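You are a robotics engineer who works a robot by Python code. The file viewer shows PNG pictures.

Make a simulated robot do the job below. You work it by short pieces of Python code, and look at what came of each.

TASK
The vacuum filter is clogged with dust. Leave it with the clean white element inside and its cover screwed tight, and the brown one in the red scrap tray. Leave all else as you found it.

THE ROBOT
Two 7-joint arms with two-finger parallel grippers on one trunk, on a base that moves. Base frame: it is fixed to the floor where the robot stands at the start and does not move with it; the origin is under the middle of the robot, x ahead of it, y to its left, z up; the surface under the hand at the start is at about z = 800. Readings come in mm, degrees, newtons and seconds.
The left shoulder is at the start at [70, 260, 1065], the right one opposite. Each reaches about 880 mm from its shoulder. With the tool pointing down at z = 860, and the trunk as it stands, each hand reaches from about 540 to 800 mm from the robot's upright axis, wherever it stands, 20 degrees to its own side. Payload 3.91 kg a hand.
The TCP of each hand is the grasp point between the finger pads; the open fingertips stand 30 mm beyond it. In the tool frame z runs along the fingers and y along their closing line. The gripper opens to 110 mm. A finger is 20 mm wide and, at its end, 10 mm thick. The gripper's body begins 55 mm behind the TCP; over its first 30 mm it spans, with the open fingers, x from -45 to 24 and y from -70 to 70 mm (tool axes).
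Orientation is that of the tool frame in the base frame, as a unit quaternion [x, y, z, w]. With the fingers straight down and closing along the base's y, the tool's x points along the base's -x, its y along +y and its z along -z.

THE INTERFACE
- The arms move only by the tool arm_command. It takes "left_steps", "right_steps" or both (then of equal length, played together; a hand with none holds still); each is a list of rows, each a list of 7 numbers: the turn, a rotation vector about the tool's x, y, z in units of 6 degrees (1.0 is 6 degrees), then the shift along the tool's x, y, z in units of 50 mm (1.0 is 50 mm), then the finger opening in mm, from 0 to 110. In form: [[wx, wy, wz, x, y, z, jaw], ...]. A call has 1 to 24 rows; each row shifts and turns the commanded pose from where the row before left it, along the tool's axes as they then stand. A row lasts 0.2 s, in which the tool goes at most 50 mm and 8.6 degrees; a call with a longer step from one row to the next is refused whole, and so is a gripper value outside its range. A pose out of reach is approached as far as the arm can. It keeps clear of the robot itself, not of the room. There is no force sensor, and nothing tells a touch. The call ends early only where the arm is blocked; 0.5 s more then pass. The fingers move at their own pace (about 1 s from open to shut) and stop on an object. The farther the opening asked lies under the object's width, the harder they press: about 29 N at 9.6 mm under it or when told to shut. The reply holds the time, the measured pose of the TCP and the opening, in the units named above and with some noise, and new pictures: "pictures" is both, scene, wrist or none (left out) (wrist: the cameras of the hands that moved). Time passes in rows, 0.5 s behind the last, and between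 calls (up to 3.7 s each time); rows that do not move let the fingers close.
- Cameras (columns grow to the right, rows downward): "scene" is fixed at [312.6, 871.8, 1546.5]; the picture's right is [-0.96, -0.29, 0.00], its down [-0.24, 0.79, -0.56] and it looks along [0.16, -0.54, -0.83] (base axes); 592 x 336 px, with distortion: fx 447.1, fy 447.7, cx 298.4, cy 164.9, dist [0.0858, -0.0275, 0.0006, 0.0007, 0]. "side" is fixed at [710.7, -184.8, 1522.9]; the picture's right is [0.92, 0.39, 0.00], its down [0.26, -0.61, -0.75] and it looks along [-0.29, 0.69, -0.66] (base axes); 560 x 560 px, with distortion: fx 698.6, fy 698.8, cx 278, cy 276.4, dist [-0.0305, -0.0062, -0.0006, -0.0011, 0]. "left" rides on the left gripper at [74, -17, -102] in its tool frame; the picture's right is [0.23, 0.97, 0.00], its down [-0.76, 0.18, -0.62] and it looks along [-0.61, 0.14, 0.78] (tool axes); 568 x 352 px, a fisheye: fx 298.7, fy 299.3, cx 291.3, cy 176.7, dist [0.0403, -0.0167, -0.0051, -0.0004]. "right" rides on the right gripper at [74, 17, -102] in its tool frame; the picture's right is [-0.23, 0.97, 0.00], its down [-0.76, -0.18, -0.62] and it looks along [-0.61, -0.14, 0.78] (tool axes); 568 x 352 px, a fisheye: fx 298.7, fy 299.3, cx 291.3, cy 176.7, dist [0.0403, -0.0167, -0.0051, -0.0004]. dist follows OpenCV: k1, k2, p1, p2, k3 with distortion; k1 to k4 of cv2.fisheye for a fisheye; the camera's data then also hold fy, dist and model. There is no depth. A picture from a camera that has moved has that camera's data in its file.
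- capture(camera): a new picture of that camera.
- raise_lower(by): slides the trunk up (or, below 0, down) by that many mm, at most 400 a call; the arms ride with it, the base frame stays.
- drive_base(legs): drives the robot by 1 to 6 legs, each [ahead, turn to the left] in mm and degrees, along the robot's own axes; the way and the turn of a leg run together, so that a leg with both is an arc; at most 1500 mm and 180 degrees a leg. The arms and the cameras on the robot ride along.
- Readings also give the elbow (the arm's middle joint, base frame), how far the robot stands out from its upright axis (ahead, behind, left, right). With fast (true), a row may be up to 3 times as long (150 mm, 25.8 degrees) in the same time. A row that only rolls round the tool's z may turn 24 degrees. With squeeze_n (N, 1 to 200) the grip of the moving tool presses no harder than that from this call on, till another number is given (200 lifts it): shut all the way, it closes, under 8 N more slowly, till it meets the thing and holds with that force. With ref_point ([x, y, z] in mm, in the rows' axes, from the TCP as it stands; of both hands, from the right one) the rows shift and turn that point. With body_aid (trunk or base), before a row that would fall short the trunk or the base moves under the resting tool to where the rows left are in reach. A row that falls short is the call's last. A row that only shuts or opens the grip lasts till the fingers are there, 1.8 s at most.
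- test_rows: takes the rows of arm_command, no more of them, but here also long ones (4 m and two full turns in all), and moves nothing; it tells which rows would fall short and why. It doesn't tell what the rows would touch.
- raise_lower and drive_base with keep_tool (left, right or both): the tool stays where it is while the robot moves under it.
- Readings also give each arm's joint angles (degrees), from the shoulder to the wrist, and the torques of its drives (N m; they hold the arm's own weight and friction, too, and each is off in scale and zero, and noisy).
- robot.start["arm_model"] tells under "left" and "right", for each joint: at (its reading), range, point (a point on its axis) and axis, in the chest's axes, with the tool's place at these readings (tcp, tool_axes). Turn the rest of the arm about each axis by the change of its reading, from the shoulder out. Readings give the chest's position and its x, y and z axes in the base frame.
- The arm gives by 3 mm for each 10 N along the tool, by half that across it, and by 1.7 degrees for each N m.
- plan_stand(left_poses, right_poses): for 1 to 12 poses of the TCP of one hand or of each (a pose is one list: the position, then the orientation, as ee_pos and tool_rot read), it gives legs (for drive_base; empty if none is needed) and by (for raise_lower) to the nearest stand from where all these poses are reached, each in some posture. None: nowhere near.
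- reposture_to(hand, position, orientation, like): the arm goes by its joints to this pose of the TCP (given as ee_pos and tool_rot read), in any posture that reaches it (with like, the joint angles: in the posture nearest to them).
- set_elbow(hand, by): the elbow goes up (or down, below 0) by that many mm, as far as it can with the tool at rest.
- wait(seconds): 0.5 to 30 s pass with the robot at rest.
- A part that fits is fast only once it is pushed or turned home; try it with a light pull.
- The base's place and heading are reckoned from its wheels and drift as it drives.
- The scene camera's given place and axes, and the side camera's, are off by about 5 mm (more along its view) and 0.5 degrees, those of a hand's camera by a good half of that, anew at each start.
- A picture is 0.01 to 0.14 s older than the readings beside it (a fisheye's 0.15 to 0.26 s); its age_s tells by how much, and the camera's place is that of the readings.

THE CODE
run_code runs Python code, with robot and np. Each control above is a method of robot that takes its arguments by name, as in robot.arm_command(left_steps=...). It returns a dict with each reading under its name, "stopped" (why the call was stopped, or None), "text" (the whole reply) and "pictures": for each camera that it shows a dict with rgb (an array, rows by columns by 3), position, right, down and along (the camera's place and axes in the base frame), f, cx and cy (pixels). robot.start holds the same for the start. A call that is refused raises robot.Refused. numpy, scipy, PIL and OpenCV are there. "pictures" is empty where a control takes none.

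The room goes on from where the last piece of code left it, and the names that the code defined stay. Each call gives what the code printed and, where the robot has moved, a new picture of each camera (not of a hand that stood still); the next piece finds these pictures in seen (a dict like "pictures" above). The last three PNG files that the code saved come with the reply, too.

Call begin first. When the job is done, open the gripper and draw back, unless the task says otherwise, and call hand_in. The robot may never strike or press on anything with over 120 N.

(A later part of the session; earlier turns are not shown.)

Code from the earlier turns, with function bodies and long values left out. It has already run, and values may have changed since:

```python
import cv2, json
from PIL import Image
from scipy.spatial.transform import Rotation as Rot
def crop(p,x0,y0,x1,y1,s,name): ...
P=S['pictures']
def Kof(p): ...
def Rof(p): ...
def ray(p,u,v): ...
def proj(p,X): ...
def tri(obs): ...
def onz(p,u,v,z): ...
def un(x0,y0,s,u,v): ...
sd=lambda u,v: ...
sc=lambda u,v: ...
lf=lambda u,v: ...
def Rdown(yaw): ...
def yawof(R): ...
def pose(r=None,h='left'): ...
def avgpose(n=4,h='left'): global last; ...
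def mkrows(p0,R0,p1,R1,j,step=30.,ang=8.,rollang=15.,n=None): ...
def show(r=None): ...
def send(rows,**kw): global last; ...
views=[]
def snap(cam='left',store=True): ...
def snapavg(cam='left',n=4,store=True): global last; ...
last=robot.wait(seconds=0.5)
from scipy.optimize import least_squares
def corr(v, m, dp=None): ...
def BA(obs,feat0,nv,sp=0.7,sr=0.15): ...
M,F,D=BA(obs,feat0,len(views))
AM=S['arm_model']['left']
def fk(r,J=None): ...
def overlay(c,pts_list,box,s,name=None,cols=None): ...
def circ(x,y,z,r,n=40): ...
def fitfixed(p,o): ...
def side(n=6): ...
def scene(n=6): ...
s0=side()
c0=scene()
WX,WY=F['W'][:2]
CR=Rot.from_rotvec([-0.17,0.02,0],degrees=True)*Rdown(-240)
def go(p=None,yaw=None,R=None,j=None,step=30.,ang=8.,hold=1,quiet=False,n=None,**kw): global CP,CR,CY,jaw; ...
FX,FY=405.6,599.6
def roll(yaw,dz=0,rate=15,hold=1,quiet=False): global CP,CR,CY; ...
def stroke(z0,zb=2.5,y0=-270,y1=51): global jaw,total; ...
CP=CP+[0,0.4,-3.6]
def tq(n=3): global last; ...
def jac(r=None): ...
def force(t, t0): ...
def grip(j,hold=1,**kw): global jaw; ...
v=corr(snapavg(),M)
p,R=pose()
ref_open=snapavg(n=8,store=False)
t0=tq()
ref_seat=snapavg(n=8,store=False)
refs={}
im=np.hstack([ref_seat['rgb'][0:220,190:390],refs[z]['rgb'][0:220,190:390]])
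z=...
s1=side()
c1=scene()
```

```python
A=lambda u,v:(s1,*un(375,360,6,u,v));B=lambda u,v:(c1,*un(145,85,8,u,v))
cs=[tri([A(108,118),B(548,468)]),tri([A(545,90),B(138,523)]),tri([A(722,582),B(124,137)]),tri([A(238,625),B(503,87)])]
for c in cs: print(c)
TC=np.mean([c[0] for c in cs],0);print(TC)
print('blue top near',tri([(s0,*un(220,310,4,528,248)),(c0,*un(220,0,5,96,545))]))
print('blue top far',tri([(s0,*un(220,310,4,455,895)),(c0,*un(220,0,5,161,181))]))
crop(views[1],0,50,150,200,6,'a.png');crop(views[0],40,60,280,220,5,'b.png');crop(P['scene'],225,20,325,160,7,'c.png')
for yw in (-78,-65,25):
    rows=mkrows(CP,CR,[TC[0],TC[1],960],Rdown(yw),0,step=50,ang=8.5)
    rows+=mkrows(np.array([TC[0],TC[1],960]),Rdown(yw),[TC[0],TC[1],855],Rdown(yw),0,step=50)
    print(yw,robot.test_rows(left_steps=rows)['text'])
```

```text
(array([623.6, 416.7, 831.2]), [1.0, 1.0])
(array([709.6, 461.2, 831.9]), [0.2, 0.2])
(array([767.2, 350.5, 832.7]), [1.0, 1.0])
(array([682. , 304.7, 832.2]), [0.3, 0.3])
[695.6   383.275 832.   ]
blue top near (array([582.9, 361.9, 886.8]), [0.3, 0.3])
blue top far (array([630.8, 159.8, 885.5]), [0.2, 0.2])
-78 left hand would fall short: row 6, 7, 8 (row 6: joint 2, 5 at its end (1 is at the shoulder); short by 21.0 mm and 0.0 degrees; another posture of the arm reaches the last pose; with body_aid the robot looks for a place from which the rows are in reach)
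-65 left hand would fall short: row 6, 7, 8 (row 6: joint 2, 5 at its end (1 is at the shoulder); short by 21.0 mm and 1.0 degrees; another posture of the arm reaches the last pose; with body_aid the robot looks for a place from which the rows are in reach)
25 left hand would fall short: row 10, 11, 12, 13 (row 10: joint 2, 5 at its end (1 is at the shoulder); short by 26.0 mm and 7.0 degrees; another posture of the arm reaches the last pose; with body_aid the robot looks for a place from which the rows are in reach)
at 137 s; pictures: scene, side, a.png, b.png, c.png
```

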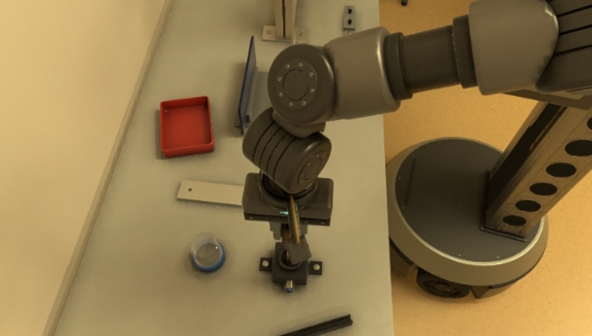

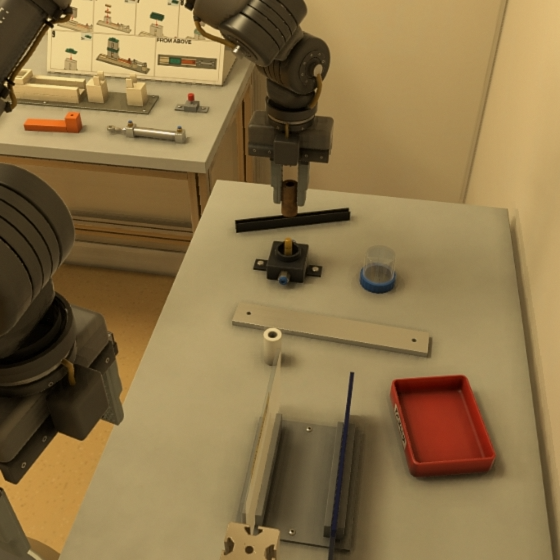

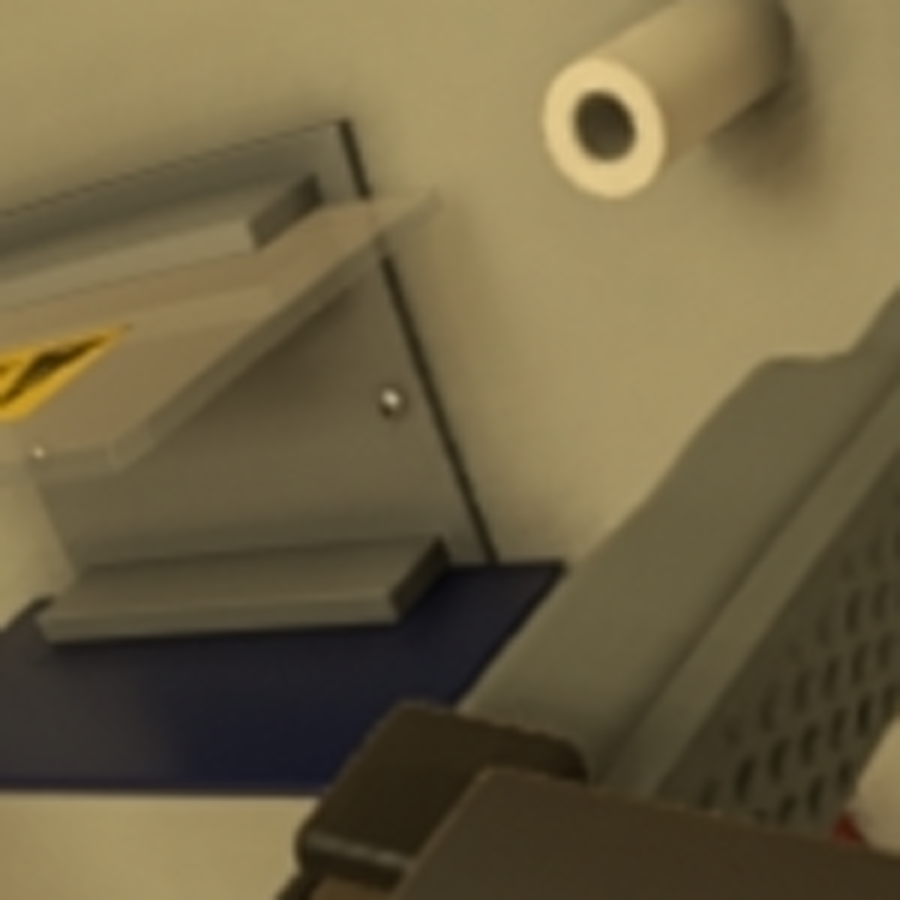

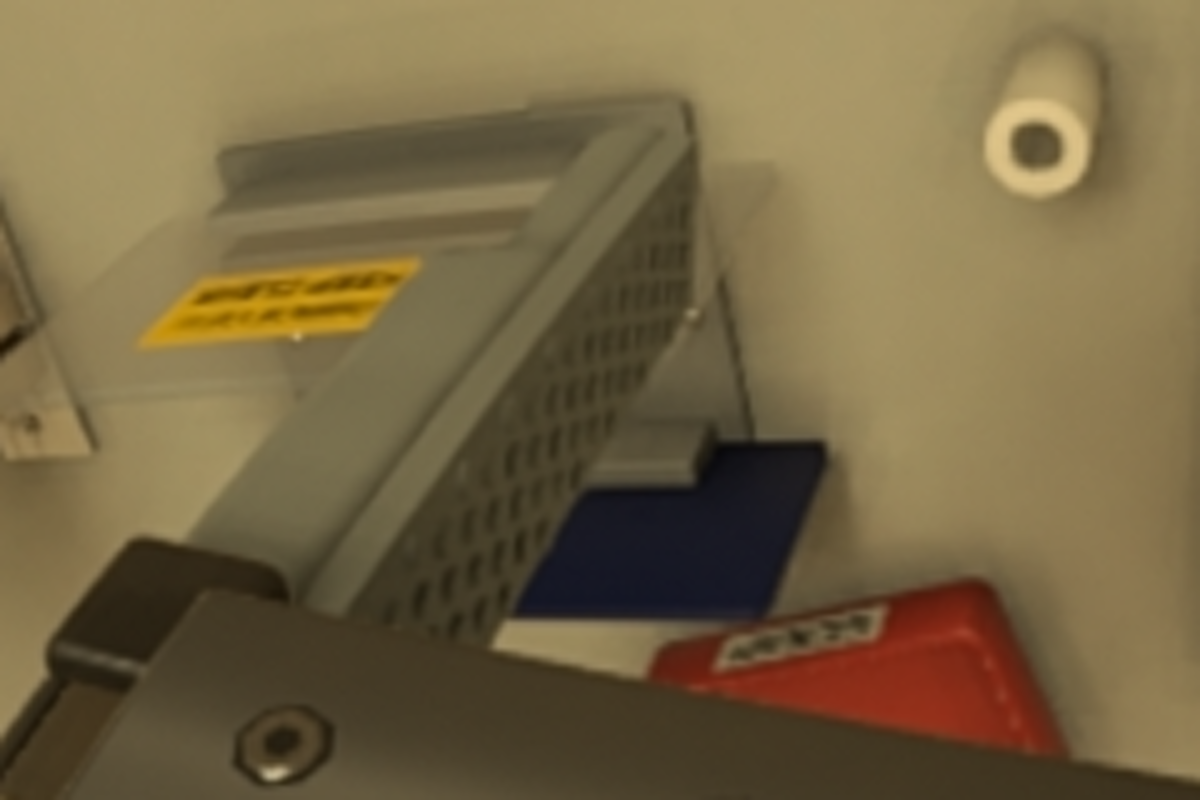

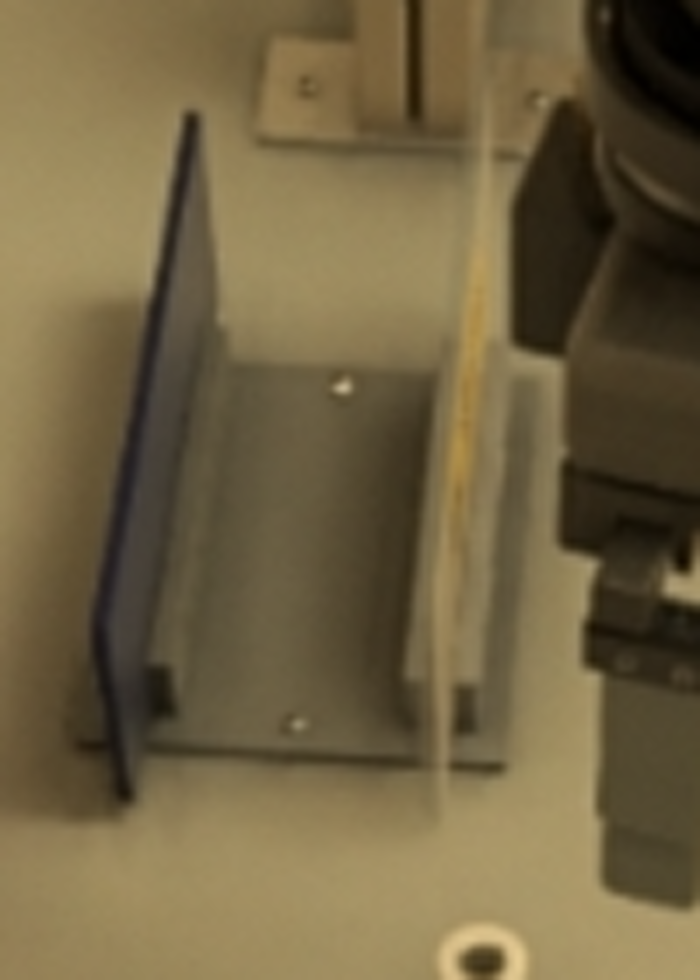

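```python
v0=corr(views[0],M,D[0]);v1=corr(views[1],M,D[1])
print('clear bottom near',tri([(v0,*un(40,60,5,775,165)),(v1,*un(0,50,6,436,195))]))
print('clear top near',tri([(v1,*un(0,50,6,122,462)),(s0,*un(220,310,4,238,160))]))
lo=np.array(AM['range'])[:,0];hi=np.array(AM['range'])[:,1]
def chain(J,dz=0):
    T=np.eye(4);pts=[]
    for j in range(7):
        a=np.array(AM['axis'][j]);p=np.array(AM['point'][j]);pts.append(T[:3,:3]@p+T[:3,3])
        R=Rot.from_rotvec(a/np.linalg.norm(a)*(J[j]-AM['at'][j]),degrees=True).as_matrix()
        E=np.eye(4);E[:3,:3]=R;E[:3,3]=p-R@p;T=T@E
    o=np.array([0,0,1065+dz])
    return T[:3,:3]@AM['tcp']+T[:3,3]+o,T[:3,:3]@np.array(AM['tool_axes']).T,np.array(pts)+o
def ik(p,R,J0,dz=0):
    def f(J):
        q,Rm,_=chain(J,dz);return np.r_[q-p,Rot.from_matrix(Rm.T@R.as_matrix()).as_rotvec(degrees=True)*3,(J-J0)*0.003]
    s=least_squares(f,np.clip(J0,lo+2.1,hi-2.1),bounds=(lo+2,hi-2));return s.x,np.linalg.norm(s.fun[:6]),chain(s.x,dz)[2][3]
J0=np.array(last['left_joint angles'])
for dz in (-150,-80,0,80,150,250):
    for z in (940,855):
        J,e,el=ik(np.array([685,400,z]),Rdown(-65),J0,dz);print(dz,z,J.round(),round(e,1),el.round())
q=Rdown(-65).as_quat().tolist()
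print(robot.plan_stand(left_poses=[[690,390,950]+q,[690,390,855]+q]))
```

```text
clear bottom near (array([495.3, 342.7, 806.4]), [0.1, 0.1])
clear top near (array([497.3, 342.7, 907.9]), [0.3, 0.3])
-150 940 [-53. 145.  64.  60. -82.  25.  50.] 69.3 [ 338.  454. 1101.]
-150 855 [-62. 145.  68.  60. -82.  21.  49.] 50.6 [ 363.  453. 1059.]
-80 940 [-60. 145.  67.  60. -82.  21.  49.] 53.5 [ 359.  454. 1137.]
-80 855 [-64. 145.  58.  64. -72.  24.  55.] 42.8 [ 369.  455. 1113.]
0 940 [-64. 145.  59.  64. -73.  23.  54.] 43.0 [ 369.  455. 1193.]
0 855 [-64. 145.  41.  73. -51.  26.  67.] 46.8 [ 369.  460. 1185.]
80 940 [-64. 145.  42.  72. -52.  26.  66.] 46.1 [ 369.  460. 1266.]
80 855 [-64. 145.  27.  81. -31.  21.  76.] 68.4 [ 368.  465. 1260.]
150 940 [-64. 145.  30.  79. -34.  22.  75.] 62.8 [ 368.  464. 1331.]
150 855 [-64. 145.  19.  87. -19.  14.  80.] 103.5 [ 367.  469. 1327.]
250 940 [-64. 145.  17.  88. -17.  12.  81.] 112.7 [ 366.  469. 1427.]
250 855 [-64. 145.  11.  93. -10.   6.  82.] 172.7 [ 365.  472. 1425.]
{'stopped': None, 'text': 'legs: [[0.0, 45.0], [106.1, 0.0], [0.0, -45.0]]\nby: 0.0', 'legs': [[0.0, 45.0], [106.1, 0.0], [0.0, -45.0]], 'by': 0.0, 'pictures': {}}
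at 137 s; pictures: scene, side
```

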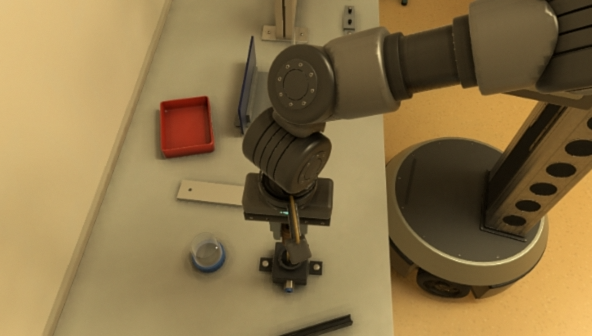

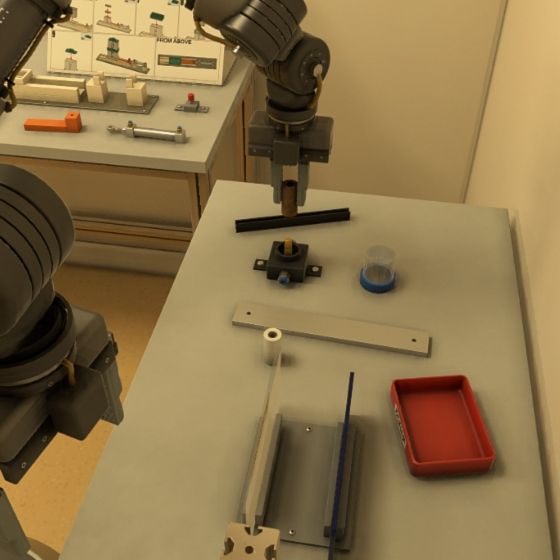

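```python
def Rlean(yaw,lean,az):  # fingers lean outward toward azimuth az
    ax=np.array([np.sin(np.radians(az)),-np.cos(np.radians(az)),0])
    return Rot.from_rotvec(ax*lean,degrees=True)*Rdown(yaw)
print(Rlean(0,10,0).as_matrix()[:,2])
for z in (950,852):
    J,e,el=ik(np.array([458,414,z]),Rdown(-78),J0);print('white',z,J.round(),round(e,1),el.round())
for lean in (8,12,16,20):
  for az in (0,-25):
    for z in (940,855):
        R=Rlean(-90+az,lean,az);tgt=np.array([683,402,z-53])-R.apply([0,0,53])
        J,e,el=ik(tgt,R,J0);print(lean,az,z,J.round(),round(e,1),el.round())
for J1 in ([120,20,-150,70,0,45,0],[120,20,150,70,0,45,0],[110,20,100,70,30,45,-100],[110,20,-100,70,30,45,100]):
    for p in ([690,390,950],[690,390,855]):
        J,e,el=ik(np.array(p),Rdown(-65),np.array(J1,float));print('alt',p,J.round(),round(e,1),el.round())
```

```text
[ 0.17364818  0.         -0.98480775]
white 950 [-27. 145.  13. 114. -45.  32.  70.] 0.0 [ 241.  471. 1330.]
white 852 [-40. 144.  11. 116. -37.  19.  73.] 0.0 [ 291.  479. 1282.]
8 0 940 [-64. 145.  60.  65. -73.  21.  30.] 18.6 [ 369.  455. 1194.]
8 0 855 [-64. 145.  41.  75. -50.  22.  43.] 23.6 [ 369.  460. 1185.]
8 -25 940 [-64. 145.  58.  63. -71.  25.   4.] 18.0 [ 369.  455. 1193.]
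8 -25 855 [-64. 145.  40.  73. -47.  26.  18.] 22.2 [ 369.  461. 1185.]
12 0 940 [-64. 145.  60.  66. -72.  19.  31.] 7.1 [ 369.  455. 1194.]
12 0 855 [-64. 145.  41.  76. -49.  19.  44.] 13.0 [ 369.  460. 1185.]
12 -25 940 [-64. 145.  58.  62. -70.  26.   4.] 6.2 [ 369.  455. 1193.]
12 -25 855 [-64. 145.  38.  73. -45.  26.  19.] 10.8 [ 369.  461. 1184.]
16 0 940 [-60. 145.  52.  71. -64.  20.  37.] 0.0 [ 360.  457. 1210.]
16 0 855 [-64. 145.  41.  77. -48.  17.  45.] 2.8 [ 369.  460. 1185.]
16 -25 940 [-58. 145.  44.  69. -56.  31.  13.] 0.0 [ 356.  459. 1215.]
16 -25 855 [-64. 145.  37.  73. -42.  27.  20.] 0.0 [ 369.  462. 1185.]
20 0 940 [-54. 145.  40.  80. -51.  19.  46.] 0.0 [ 344.  461. 1235.]
20 0 855 [-61. 145.  35.  82. -41.  13.  50.] 0.0 [ 363.  462. 1197.]
20 -25 940 [-52. 145.  31.  77. -39.  31.  23.] 0.0 [ 338.  464. 1240.]
20 -25 855 [-60. 145.  27.  79. -29.  25.  27.] 0.0 [ 358.  465. 1202.]
alt [690, 390, 950] [ 111.   13. -145.   30.  -80.   52.   38.] 9.6 [ 427.  330. 1175.]
alt [690, 390, 855] [ 104.   15. -145.   34.  -68.   49.   48.] 0.0 [ 436.  340. 1128.]
alt [690, 390, 950] [113.   9. 145.  35.  70.  60. 160.] 5.1 [ 421.  339. 1185.]
alt [690, 390, 855] [107.   7. 145.  44.  56.  51. 147.] 0.0 [ 435.  322. 1150.]
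alt [690, 390, 950] [ 106.   12.  145.   16.   82.   63. -170.] 44.4 [ 430.  354. 1140.]
alt [690, 390, 855] [  93.   15.  145.    4.   82.   59. -170.] 32.4 [ 432.  375. 1059.]
alt [690, 390, 950] [ 111.   13. -145.   31.  -80.   52.   38.] 9.6 [ 427.  330. 1175.]
alt [690, 390, 855] [ 104.   15. -145.   34.  -68.   49.   48.] 0.0 [ 436.  340. 1128.]
at 137 s; pictures: none, as the robot has not moved
```

```python
for lean in (13,15,17,19):
    az=-15;R=Rlean(-180+az,lean,az)
    end=np.array([685,399,802+12*np.sin(np.radians(lean))])-R.apply([0,0,53])
    mid=np.array([600,530,960.]);up=end+[0,0,85]
    rows=mkrows(CP,CR,mid,R,0,step=200,ang=25)+mkrows(mid,R,up,R,0,step=40)+mkrows(up,R,end,R,0,step=30)
    print(lean,end.round(),len(rows),robot.test_rows(left_steps=rows)['text'])
```

```text
13 [673. 402. 856.] 12 every row is in reach
15 [672. 403. 856.] 12 every row is in reach
17 [670. 403. 856.] 12 every row is in reach
19 [668. 403. 856.] 12 every row is in reach
at 137 s; pictures: scene, side
```

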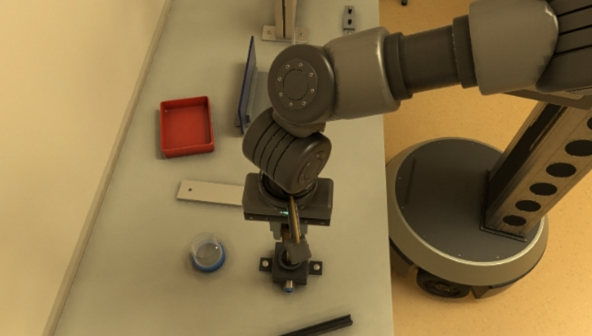

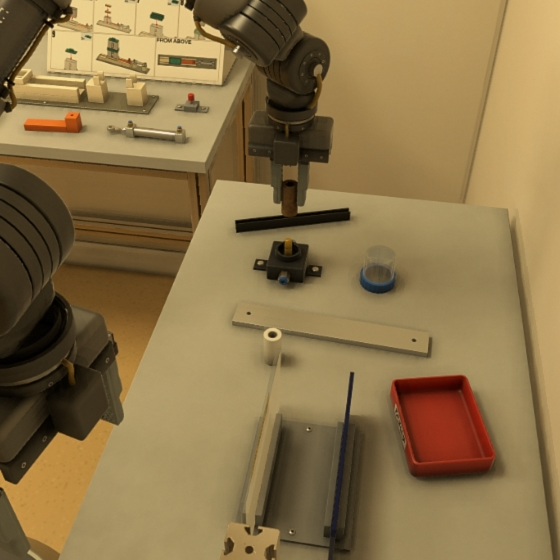

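```python
lean=14;az=-15;RT=Rlean(-180+az,lean,az)
end=np.array([685,399,802+12*np.sin(np.radians(lean))])-RT.apply([0,0,53])
go([600,530,960],R=RT);CY=-195
go(end+[0,0,85],step=20)
go(end+[0,0,40],step=15,hold=2)
print(last['chest position'],last['robot x, y, heading'])
```

```text
t 140.3 p [599.6 531.1 960.3] yaw 165.7 tilt [13.56 -3.31] w 23.5 J [-40.5, 141.8, 10.2, 78.3, -35.8, 39.3, -64.6] tq [19.81, 11.07, 4.35, -4.7, 0.64, -0.14, 0.21] stop None
   err [-0.4  1.1  0.3] fk err [-0.7 -0.1  0.4]
t 142.5 p [673.8 401.7 940.9] yaw 165.2 tilt [13.65 -3.5 ] w 23.5 J [-60.9, 146.7, 50.6, 65.4, -64.5, 27.1, -70.8] tq [23.14, 5.17, 5.47, -3.48, 0.72, -0.15, 0.24] stop None
   err [ 1.2 -0.6 -0.4] fk err [ 1.1 -0.6 -1.3]
t 143.7 p [673.  400.7 895.6] yaw 165.2 tilt [13.63 -3.61] w 23.5 J [-65.5, 144.8, 52.3, 67.9, -61.4, 22.5, -69.2] tq [24.11, 4.89, 5.49, -3.26, 0.63, -0.04, 0.14] stop None
   err [ 0.4 -1.6 -0.7] fk err [ 0.5 -0.9 -2.5]
[0.2, -0.2, 1063.4] [-0.8, -3.5, 0.1]
at 144 s; pictures: scene, left, side
```

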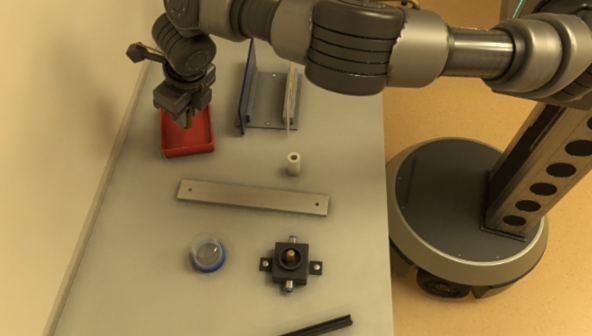

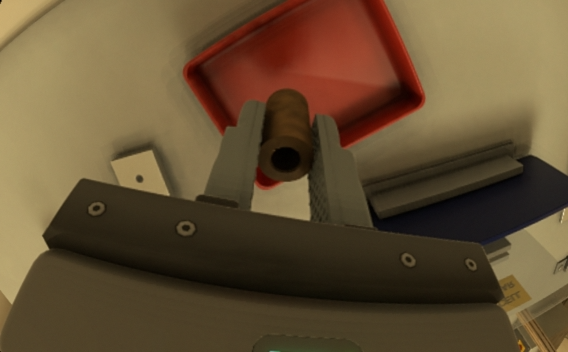

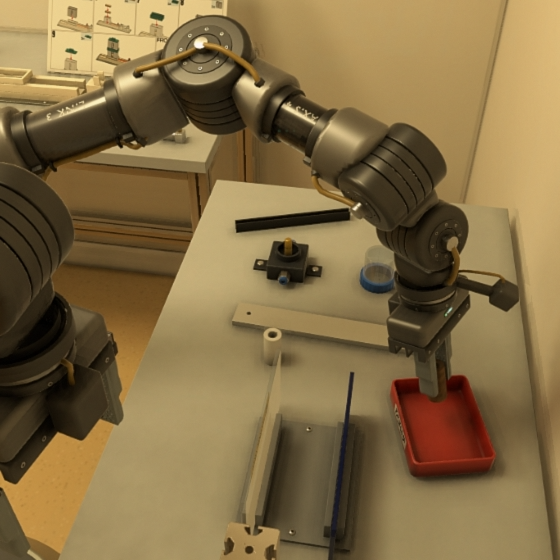

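```python
go(end+[0,0,14],step=10)
go(end+[0,0,7],step=5);t0=tq()
for dz in (5,3.5,2,0.5,-1,-2.5,-4):
    go(end+[0,0,dz],quiet=True);f=force(tq(2),t0)
    print(dz,pose()[0],fk(last)[0].round(1),f.round(1),last['stopped'])
    if f[2]>2.2: break
v=snapavg(store=False);crop(v,150,0,450,240,4,'a.png')
crop(side(),375,320,515,490,6,'b.png')
```

```text
t 144.8 p [675.9 402.5 869.2] yaw 165.2 tilt [13.65 -3.5 ] w 23.5 J [-66.3, 145.4, 47.4, 69.2, -55.2, 22.9, -66.2] tq [24.32, 4.43, 6.3, -2.77, 0.71, -0.19, 0.19] stop None
   err [ 3.3  0.2 -1.1] fk err [ 2.1 -0.4 -2.1]
t 145.5 p [674.1 403.  862.9] yaw 165.2 tilt [13.63 -3.61] w 23.5 J [-66.9, 145.1, 47.4, 69.5, -54.6, 22.3, -66.0] tq [23.16, 4.78, 5.71, -2.89, 0.71, -0.2, 0.23] stop None
   err [ 1.5  0.7 -0.4] fk err [ 1.4  0.9 -1.9]
5 [674.2 403.1 860.6] [674.4 402.8 860.4] [ 0.2 -0.6  0.1] None
3.5 [674.1 403.1 860.3] [673.4 402.7 858.8] [ 0.1 -0.  -0.3] None
2 [674.4 403.2 858.4] [673.9 402.2 857.7] [-0.  -0.1  0.4] None
0.5 [674.9 403.5 855.9] [673.9 402.4 856. ] [-0.1 -0.1 -0. ] None
-1 [674.9 403.9 855.2] [674.4 402.6 854.4] [-0.4 -0.5  0.3] None
-2.5 [673.7 402.6 854.4] [674.4 402.5 853.7] [-0.4  0.8  2.5] None
at 153 s; pictures: scene, left, side, a.png, b.png
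```

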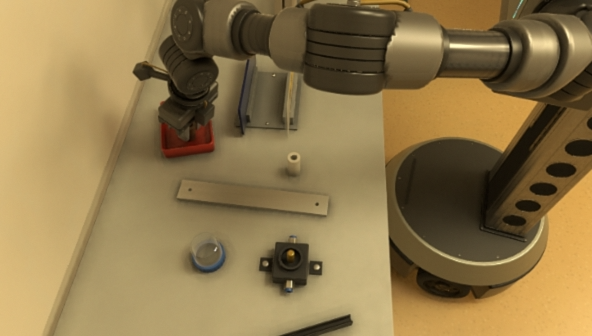

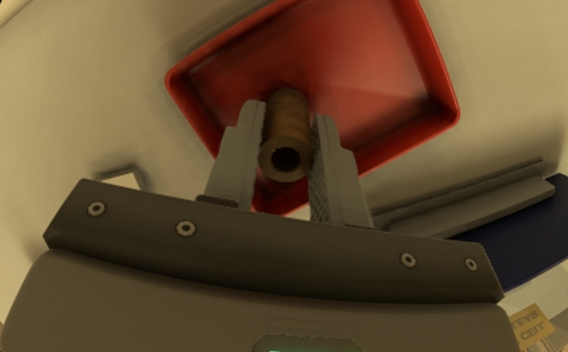

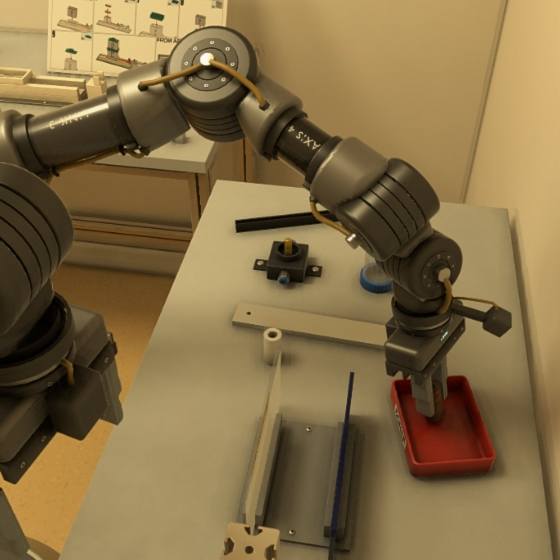

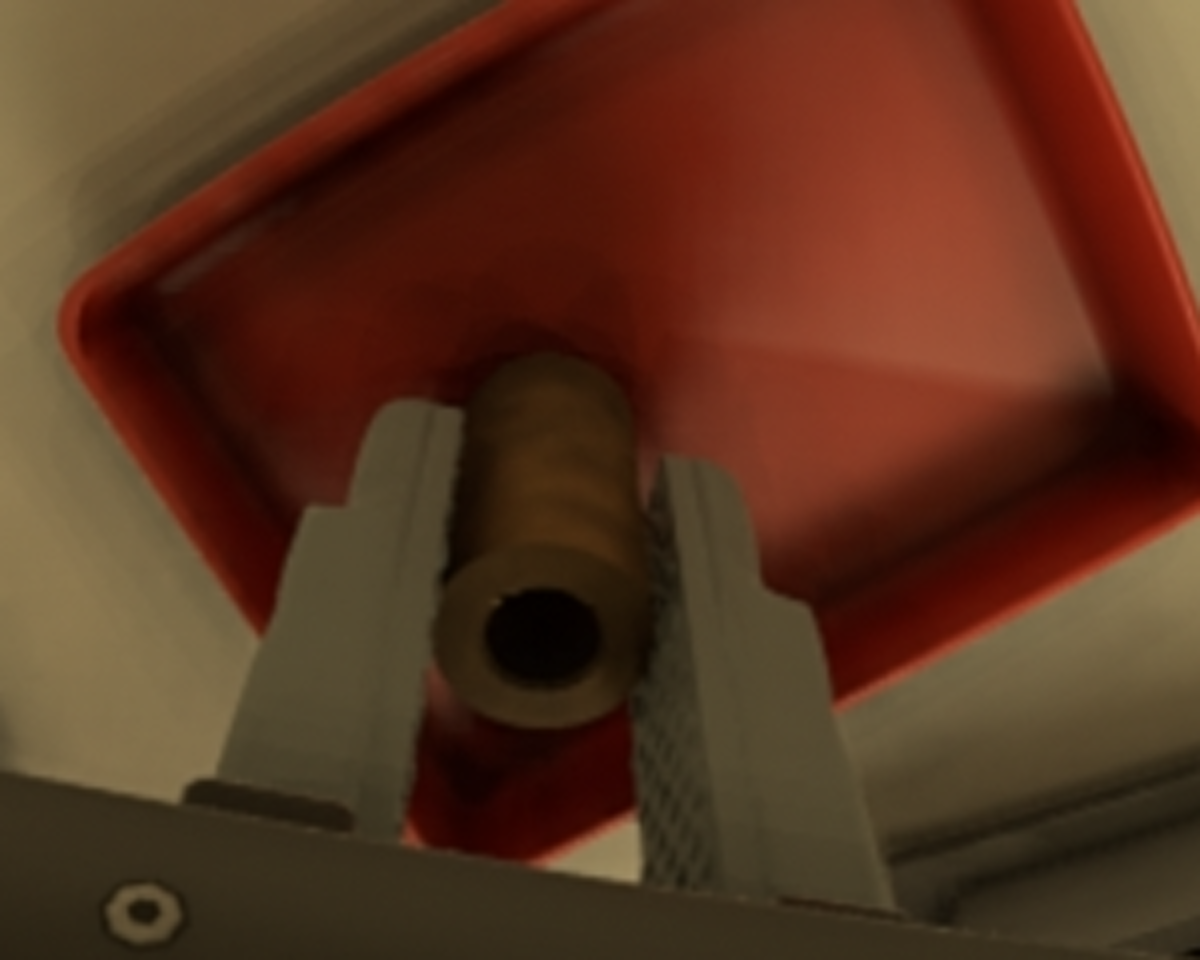

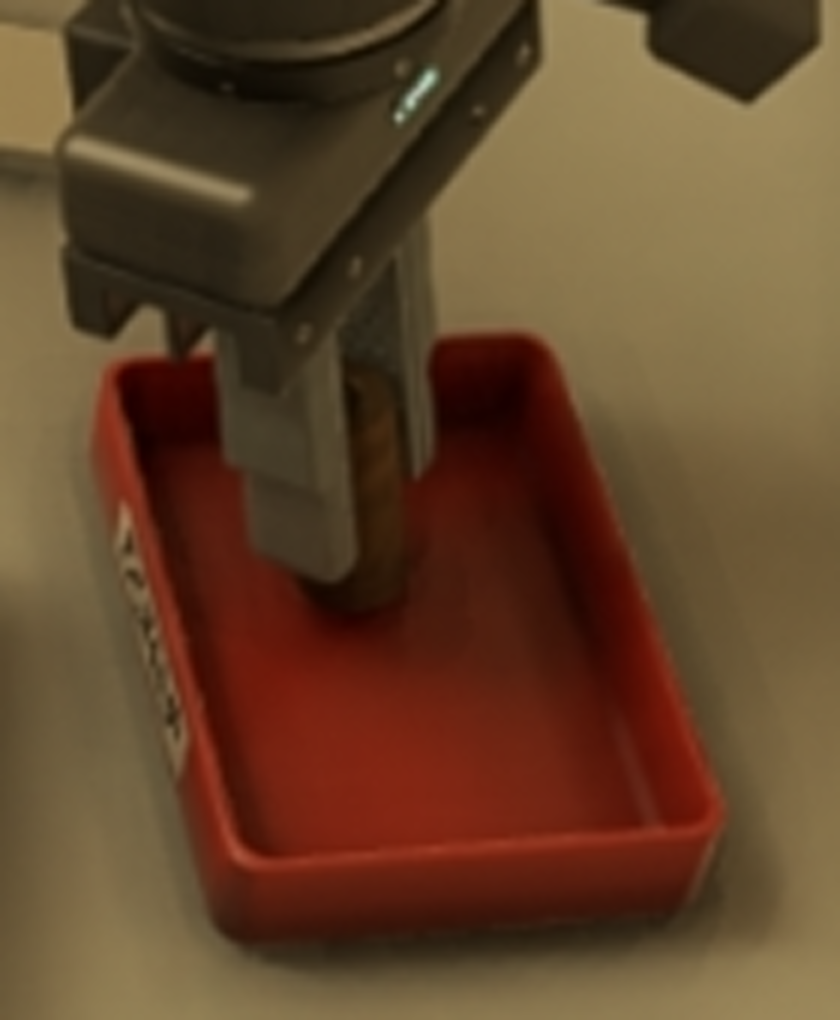

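```python
go(end+[0,0,-1.7],quiet=True)
grip(38,hold=4)
v=snapavg(store=False);crop(v,150,0,450,240,3,'a.png')
go(end+[-3,0,85],step=15)
go([600,530,965],step=25)
```

```text
t 155.0 p [673.9 402.8 854.2] yaw 165.1 tilt [13.64 -3.51] w 38.5 J [-66.7, 145.7, 44.9, 69.8, -51.9, 23.0, -64.6] tq [23.78, 4.79, 5.68, -3.28, 0.54, -0.13, 0.13] stop None
t 156.7 p [672.  403.2 941.3] yaw 165.1 tilt [13.64 -3.51] w 38.5 J [-59.5, 146.8, 47.4, 67.1, -61.7, 28.3, -68.8] tq [23.21, 6.42, 5.3, -3.86, 0.51, -0.01, 0.16] stop None
   err [ 2.4  0.9 -0. ] fk err [ 2.1  1.  -0.1]
t 158.5 p [599.5 530.6 966.4] yaw 165.1 tilt [13.64 -3.51] w 38.5 J [-48.9, 132.9, 39.4, 70.9, -65.9, 30.1, -82.7] tq [18.67, 11.35, 5.79, -3.28, 0.55, -0.1, 0.21] stop None
   err [-0.5  0.6  1.4] fk err [-0.6  0.9 -0. ]
at 159 s; pictures: scene, left, side, a.png
```

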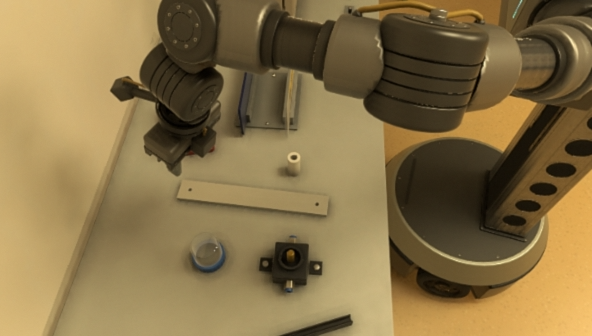

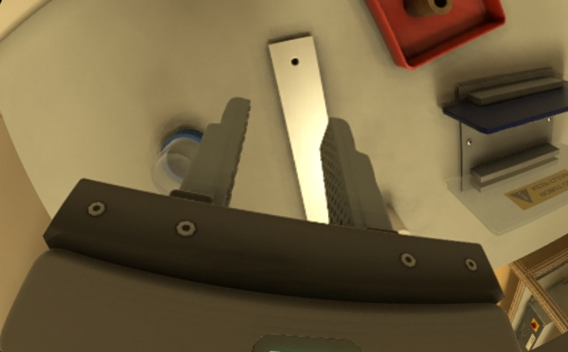

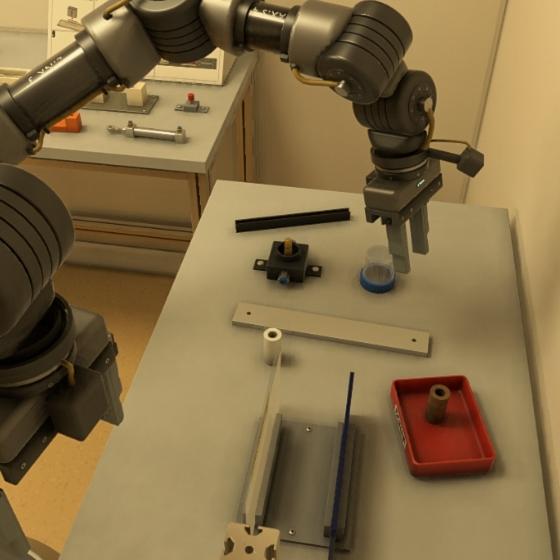

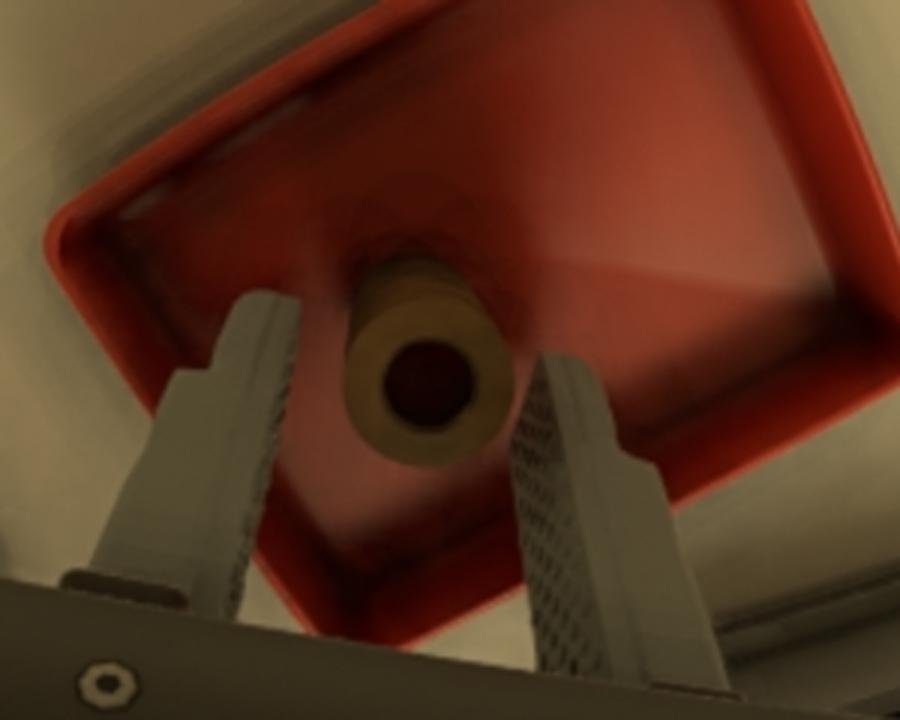

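```python
go([480,500,965],yaw=-78,j=50)
rows=mkrows(CP,CR,[WX,WY,950],CR,50)+mkrows(np.array([WX,WY,950]),CR,[WX,WY,852],CR,50)
print(robot.test_rows(left_steps=rows)['text'])
go([WX,WY,950],step=20)
go([WX,WY,907],step=15,hold=2)
v=corr(snapavg(),M);p,R=pose()
overlay(v,[circ(WX,WY,849,12),circ(p[0],p[1],849,12)],(190,0,390,200),5,'a.png')
```

```text
t 162.1 p [482.  499.6 964.1] yaw -77.7 tilt [-0.11  0.23] w 50.1 J [-33.8, 131.9, 27.0, 96.3, -71.3, 31.7, 45.9] tq [15.8, 13.08, 6.22, -3.18, -0.01, 0.09, 0.17] stop None
   err [ 2.  -0.4 -0.9] fk err [ 1.2  1.1 -0.3]
every row is in reach
t 163.6 p [460.6 413.6 949.1] yaw -77.8 tilt [-0.03  0.32] w 50.1 J [-35.2, 133.6, 34.3, 112.4, -67.2, 27.7, 65.9] tq [14.62, 10.45, 6.0, -3.14, 0.19, 0.12, 0.17] stop None
   err [ 2.7 -0.5 -0.9] fk err [ 1.6 -0.1 -0.9]
t 164.8 p [460.  412.5 906.8] yaw -77.8 tilt [-0.11  0.23] w 50.1 J [-40.1, 132.5, 33.4, 113.9, -63.4, 22.3, 67.6] tq [16.17, 9.46, 5.79, -2.37, -0.01, 0.13, 0.13] stop None
   err [ 2.1 -1.6 -0.2] fk err [ 3.2 -0.4 -0. ]
at 165 s; pictures: scene, left, side, a.png
```

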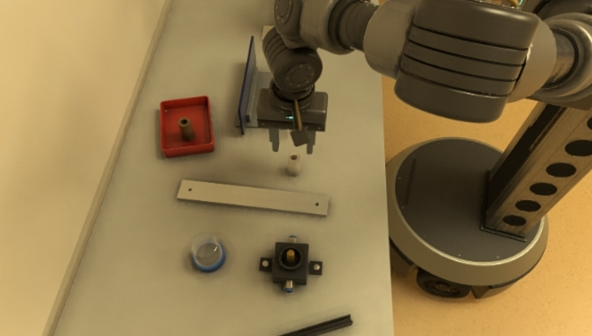

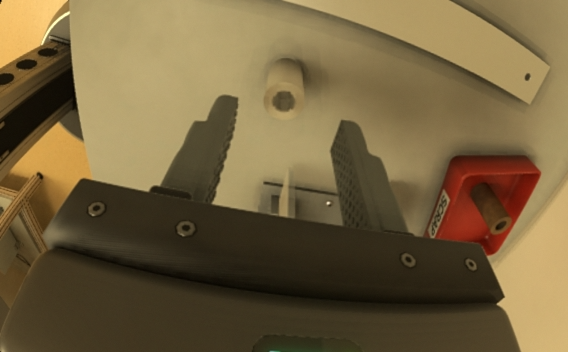

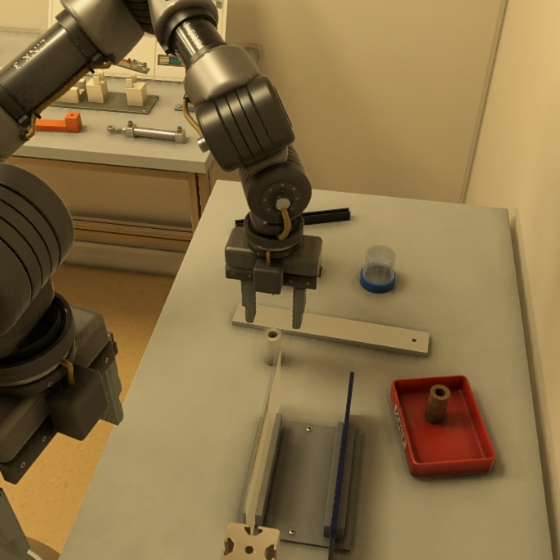

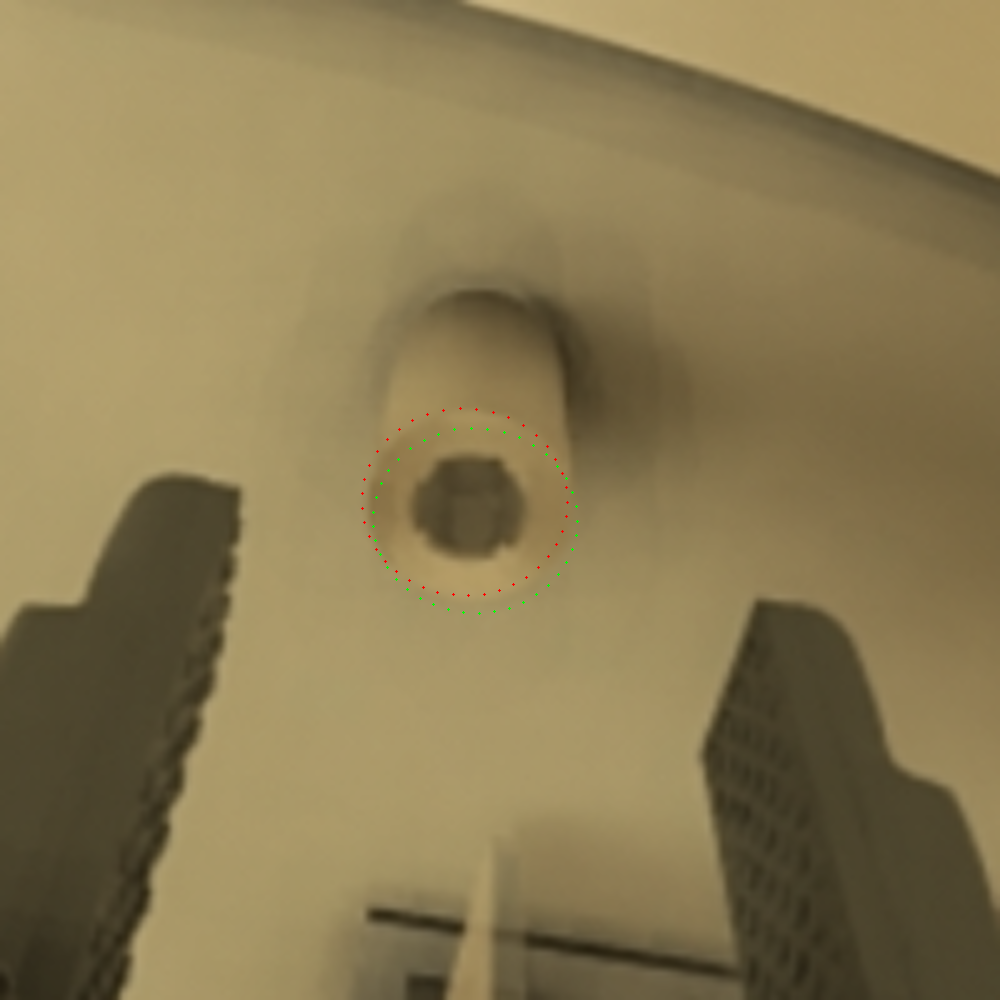

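```python
CP=CP+[2.2,-0.6,-0.3];CR=Rot.from_rotvec([0.2,0.05,0.25],degrees=True)*CR
go([WX+0.3,WY-0.4,880],yaw=-78,step=15)
go([WX+0.3,WY-0.4,852],step=10,hold=2)
vw=snapavg(n=8)
def grid(im,box,s,pts=()):
    x0,y0,x1,y1=box
    o=cv2.resize(np.ascontiguousarray(im[y0:y1,x0:x1]),None,fx=s,fy=s,interpolation=cv2.INTER_CUBIC)
    for u,w in pts: cv2.drawMarker(o,(int((u-x0+.5)*s),int((w-y0+.5)*s)),(0,255,0),0,9,1)
    return o
def gam(im,g=0.6): return (255*(im/255.)**g).astype(np.uint8)
def bore(c,u0=285,w0=157,r=20):
    g=cv2.GaussianBlur(c['rgb'].astype(np.float32).mean(2),(0,0),0.6)
    from scipy.ndimage import map_coordinates
    for it in range(2):
        pts=[]
        for a in np.linspace(0,2*np.pi,60,endpoint=False):
            rr=np.arange(7,r,0.1);pr=map_coordinates(g,[w0+rr*np.sin(a),u0+rr*np.cos(a)],order=3)
            k=np.argmax(np.gradient(pr));pts.append([u0+rr[k]*np.cos(a),w0+rr[k]*np.sin(a)])
        e=cv2.fitEllipse(np.array(pts,np.float32));u0,w0=e[0]
    return np.round(e[0],2),np.round(e[1],2)
print(bore(ref_open),bore(ref_seat),bore(refs[930]),bore(vw))
b=bore(refs[930])[0]
Image.fromarray(np.hstack([grid(gam(x['rgb']),(235,70,345,200),6,[b]) for x in (ref_open,vw)])).save('a.png')
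```

```text
t 165.8 p [456.8 413.6 879.9] yaw -77.9 tilt [ 0.11 -0.23] w 50.1 J [-43.0, 131.4, 32.7, 115.0, -61.1, 18.8, 68.2] tq [16.18, 9.53, 6.24, -2.0, 0.14, -0.04, 0.24] stop None
   err [-1.4 -0.1 -0.1] fk err [-0.5  0.8  0.4]
t 166.9 p [456.9 414.4 852.4] yaw -77.8 tilt [ 0.11 -0.23] w 50.1 J [-46.7, 131.1, 32.1, 115.1, -58.5, 15.3, 68.6] tq [15.78, 8.89, 6.13, -1.91, 0.16, -0.05, 0.19] stop None
   err [-1.3  0.7  0.4] fk err [-0.5  0.7  0.2]
(array([284.09, 158.76]), array([24.18, 30.32])) (array([284.62, 158.87]), array([25.36, 30.45])) (array([284.96, 159.18]), array([26.08, 30.49])) (array([285.23, 156.84]), array([23.3, 32.2]))
at 167 s; pictures: scene, left, side, a.png
```

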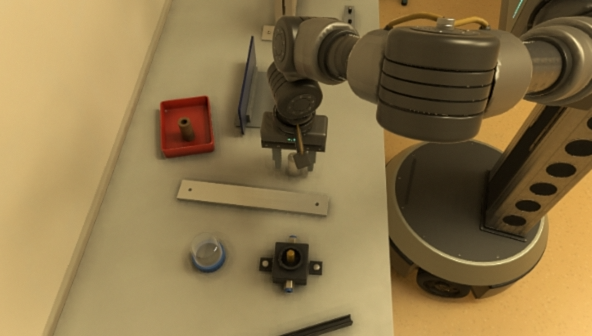

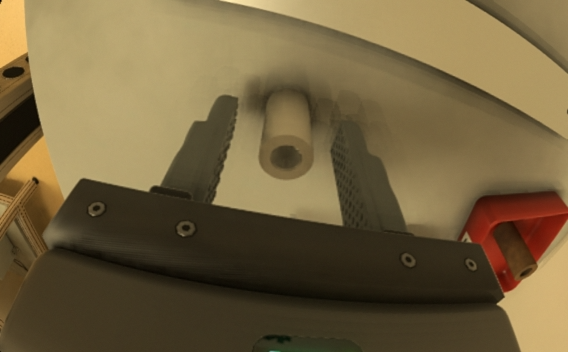

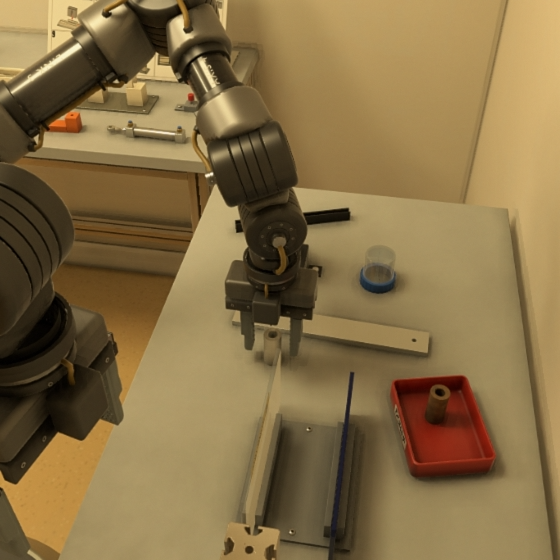

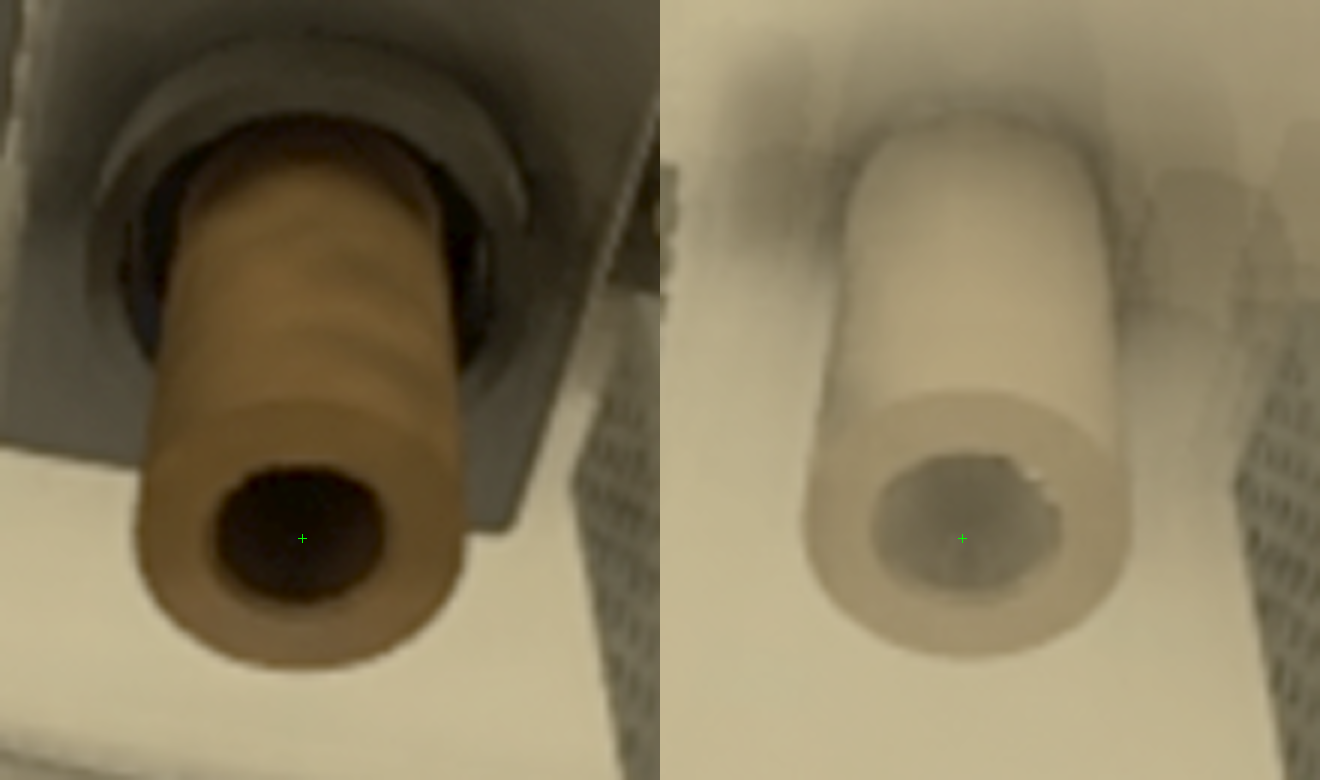

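```python
go([WX+0.6,WY-0.4,851.4],quiet=True)
grip(0,hold=3,squeeze_n=18)
go([WX+0.6,WY-0.4,870],step=8)
go([WX,WY,960],step=20)
go([FX,FY+0.6,960],step=25)
go([FX,FY+0.6,930],step=10,hold=2)
vw=snapavg(n=8,store=False)
print(bore(refs[930]),bore(vw))
Image.fromarray(np.hstack([grid(gam(x['rgb']),(200,0,380,200),4,[b]) for x in (refs[930],vw)])).save('a.png')
overlay(side(),[],(238,170,338,295),8,'b.png')
```

```text
t 169.6 p [457.5 414.6 850.5] yaw -77.9 tilt [ 0.03 -0.32] w 23.3 J [-46.8, 131.2, 32.1, 114.8, -58.4, 15.4, 68.3] tq [15.73, 8.7, 5.61, -1.85, 0.09, 0.03, 0.18] stop None
t 170.6 p [456.5 414.5 870.2] yaw -77.9 tilt [ 0.03 -0.32] w 23.3 J [-44.9, 130.7, 33.5, 115.0, -60.9, 17.3, 68.2] tq [15.83, 10.32, 6.08, -2.43, 0.04, 0.12, 0.18] stop None
   err [-2.   0.8  0.2] fk err [-0.8 -0.1 -0. ]
t 171.9 p [458.3 414.3 959.2] yaw -77.9 tilt [ 0.02 -0.16] w 23.3 J [-33.3, 133.4, 33.8, 112.7, -67.5, 29.0, 65.6] tq [15.34, 11.05, 6.05, -3.23, 0.04, 0.11, 0.17] stop None
   err [ 0.4  0.2 -0.8] fk err [-1.3 -0.8  0.2]
t 174.2 p [402.1 599.7 960.4] yaw -77.9 tilt [ 0.02 -0.16] w 23.3 J [-16.1, 125.9, 2.5, 97.0, -68.4, 32.1, 31.4] tq [10.98, 18.26, 6.33, -3.39, 0.06, -0.04, 0.14] stop None
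   err [-3.5 -0.5  0.4] fk err [-2.9 -0.9  0.3]
t 175.5 p [404.3 600.3 929.2] yaw -77.9 tilt [ 0.03 -0.32] w 23.3 J [-18.4, 123.5, 2.7, 98.4, -66.3, 28.7, 33.0] tq [11.55, 18.43, 6.11, -3.22, 0.07, 0.08, 0.18] stop None
   err [-1.3  0.1 -0.8] fk err [-2.9 -0.5  0.3]
(array([284.96, 159.18]), array([26.08, 30.49])) (array([285.12, 156.61]), array([25.62, 29.92]))
at 175 s; pictures: scene, left, side, a.png, b.png
```

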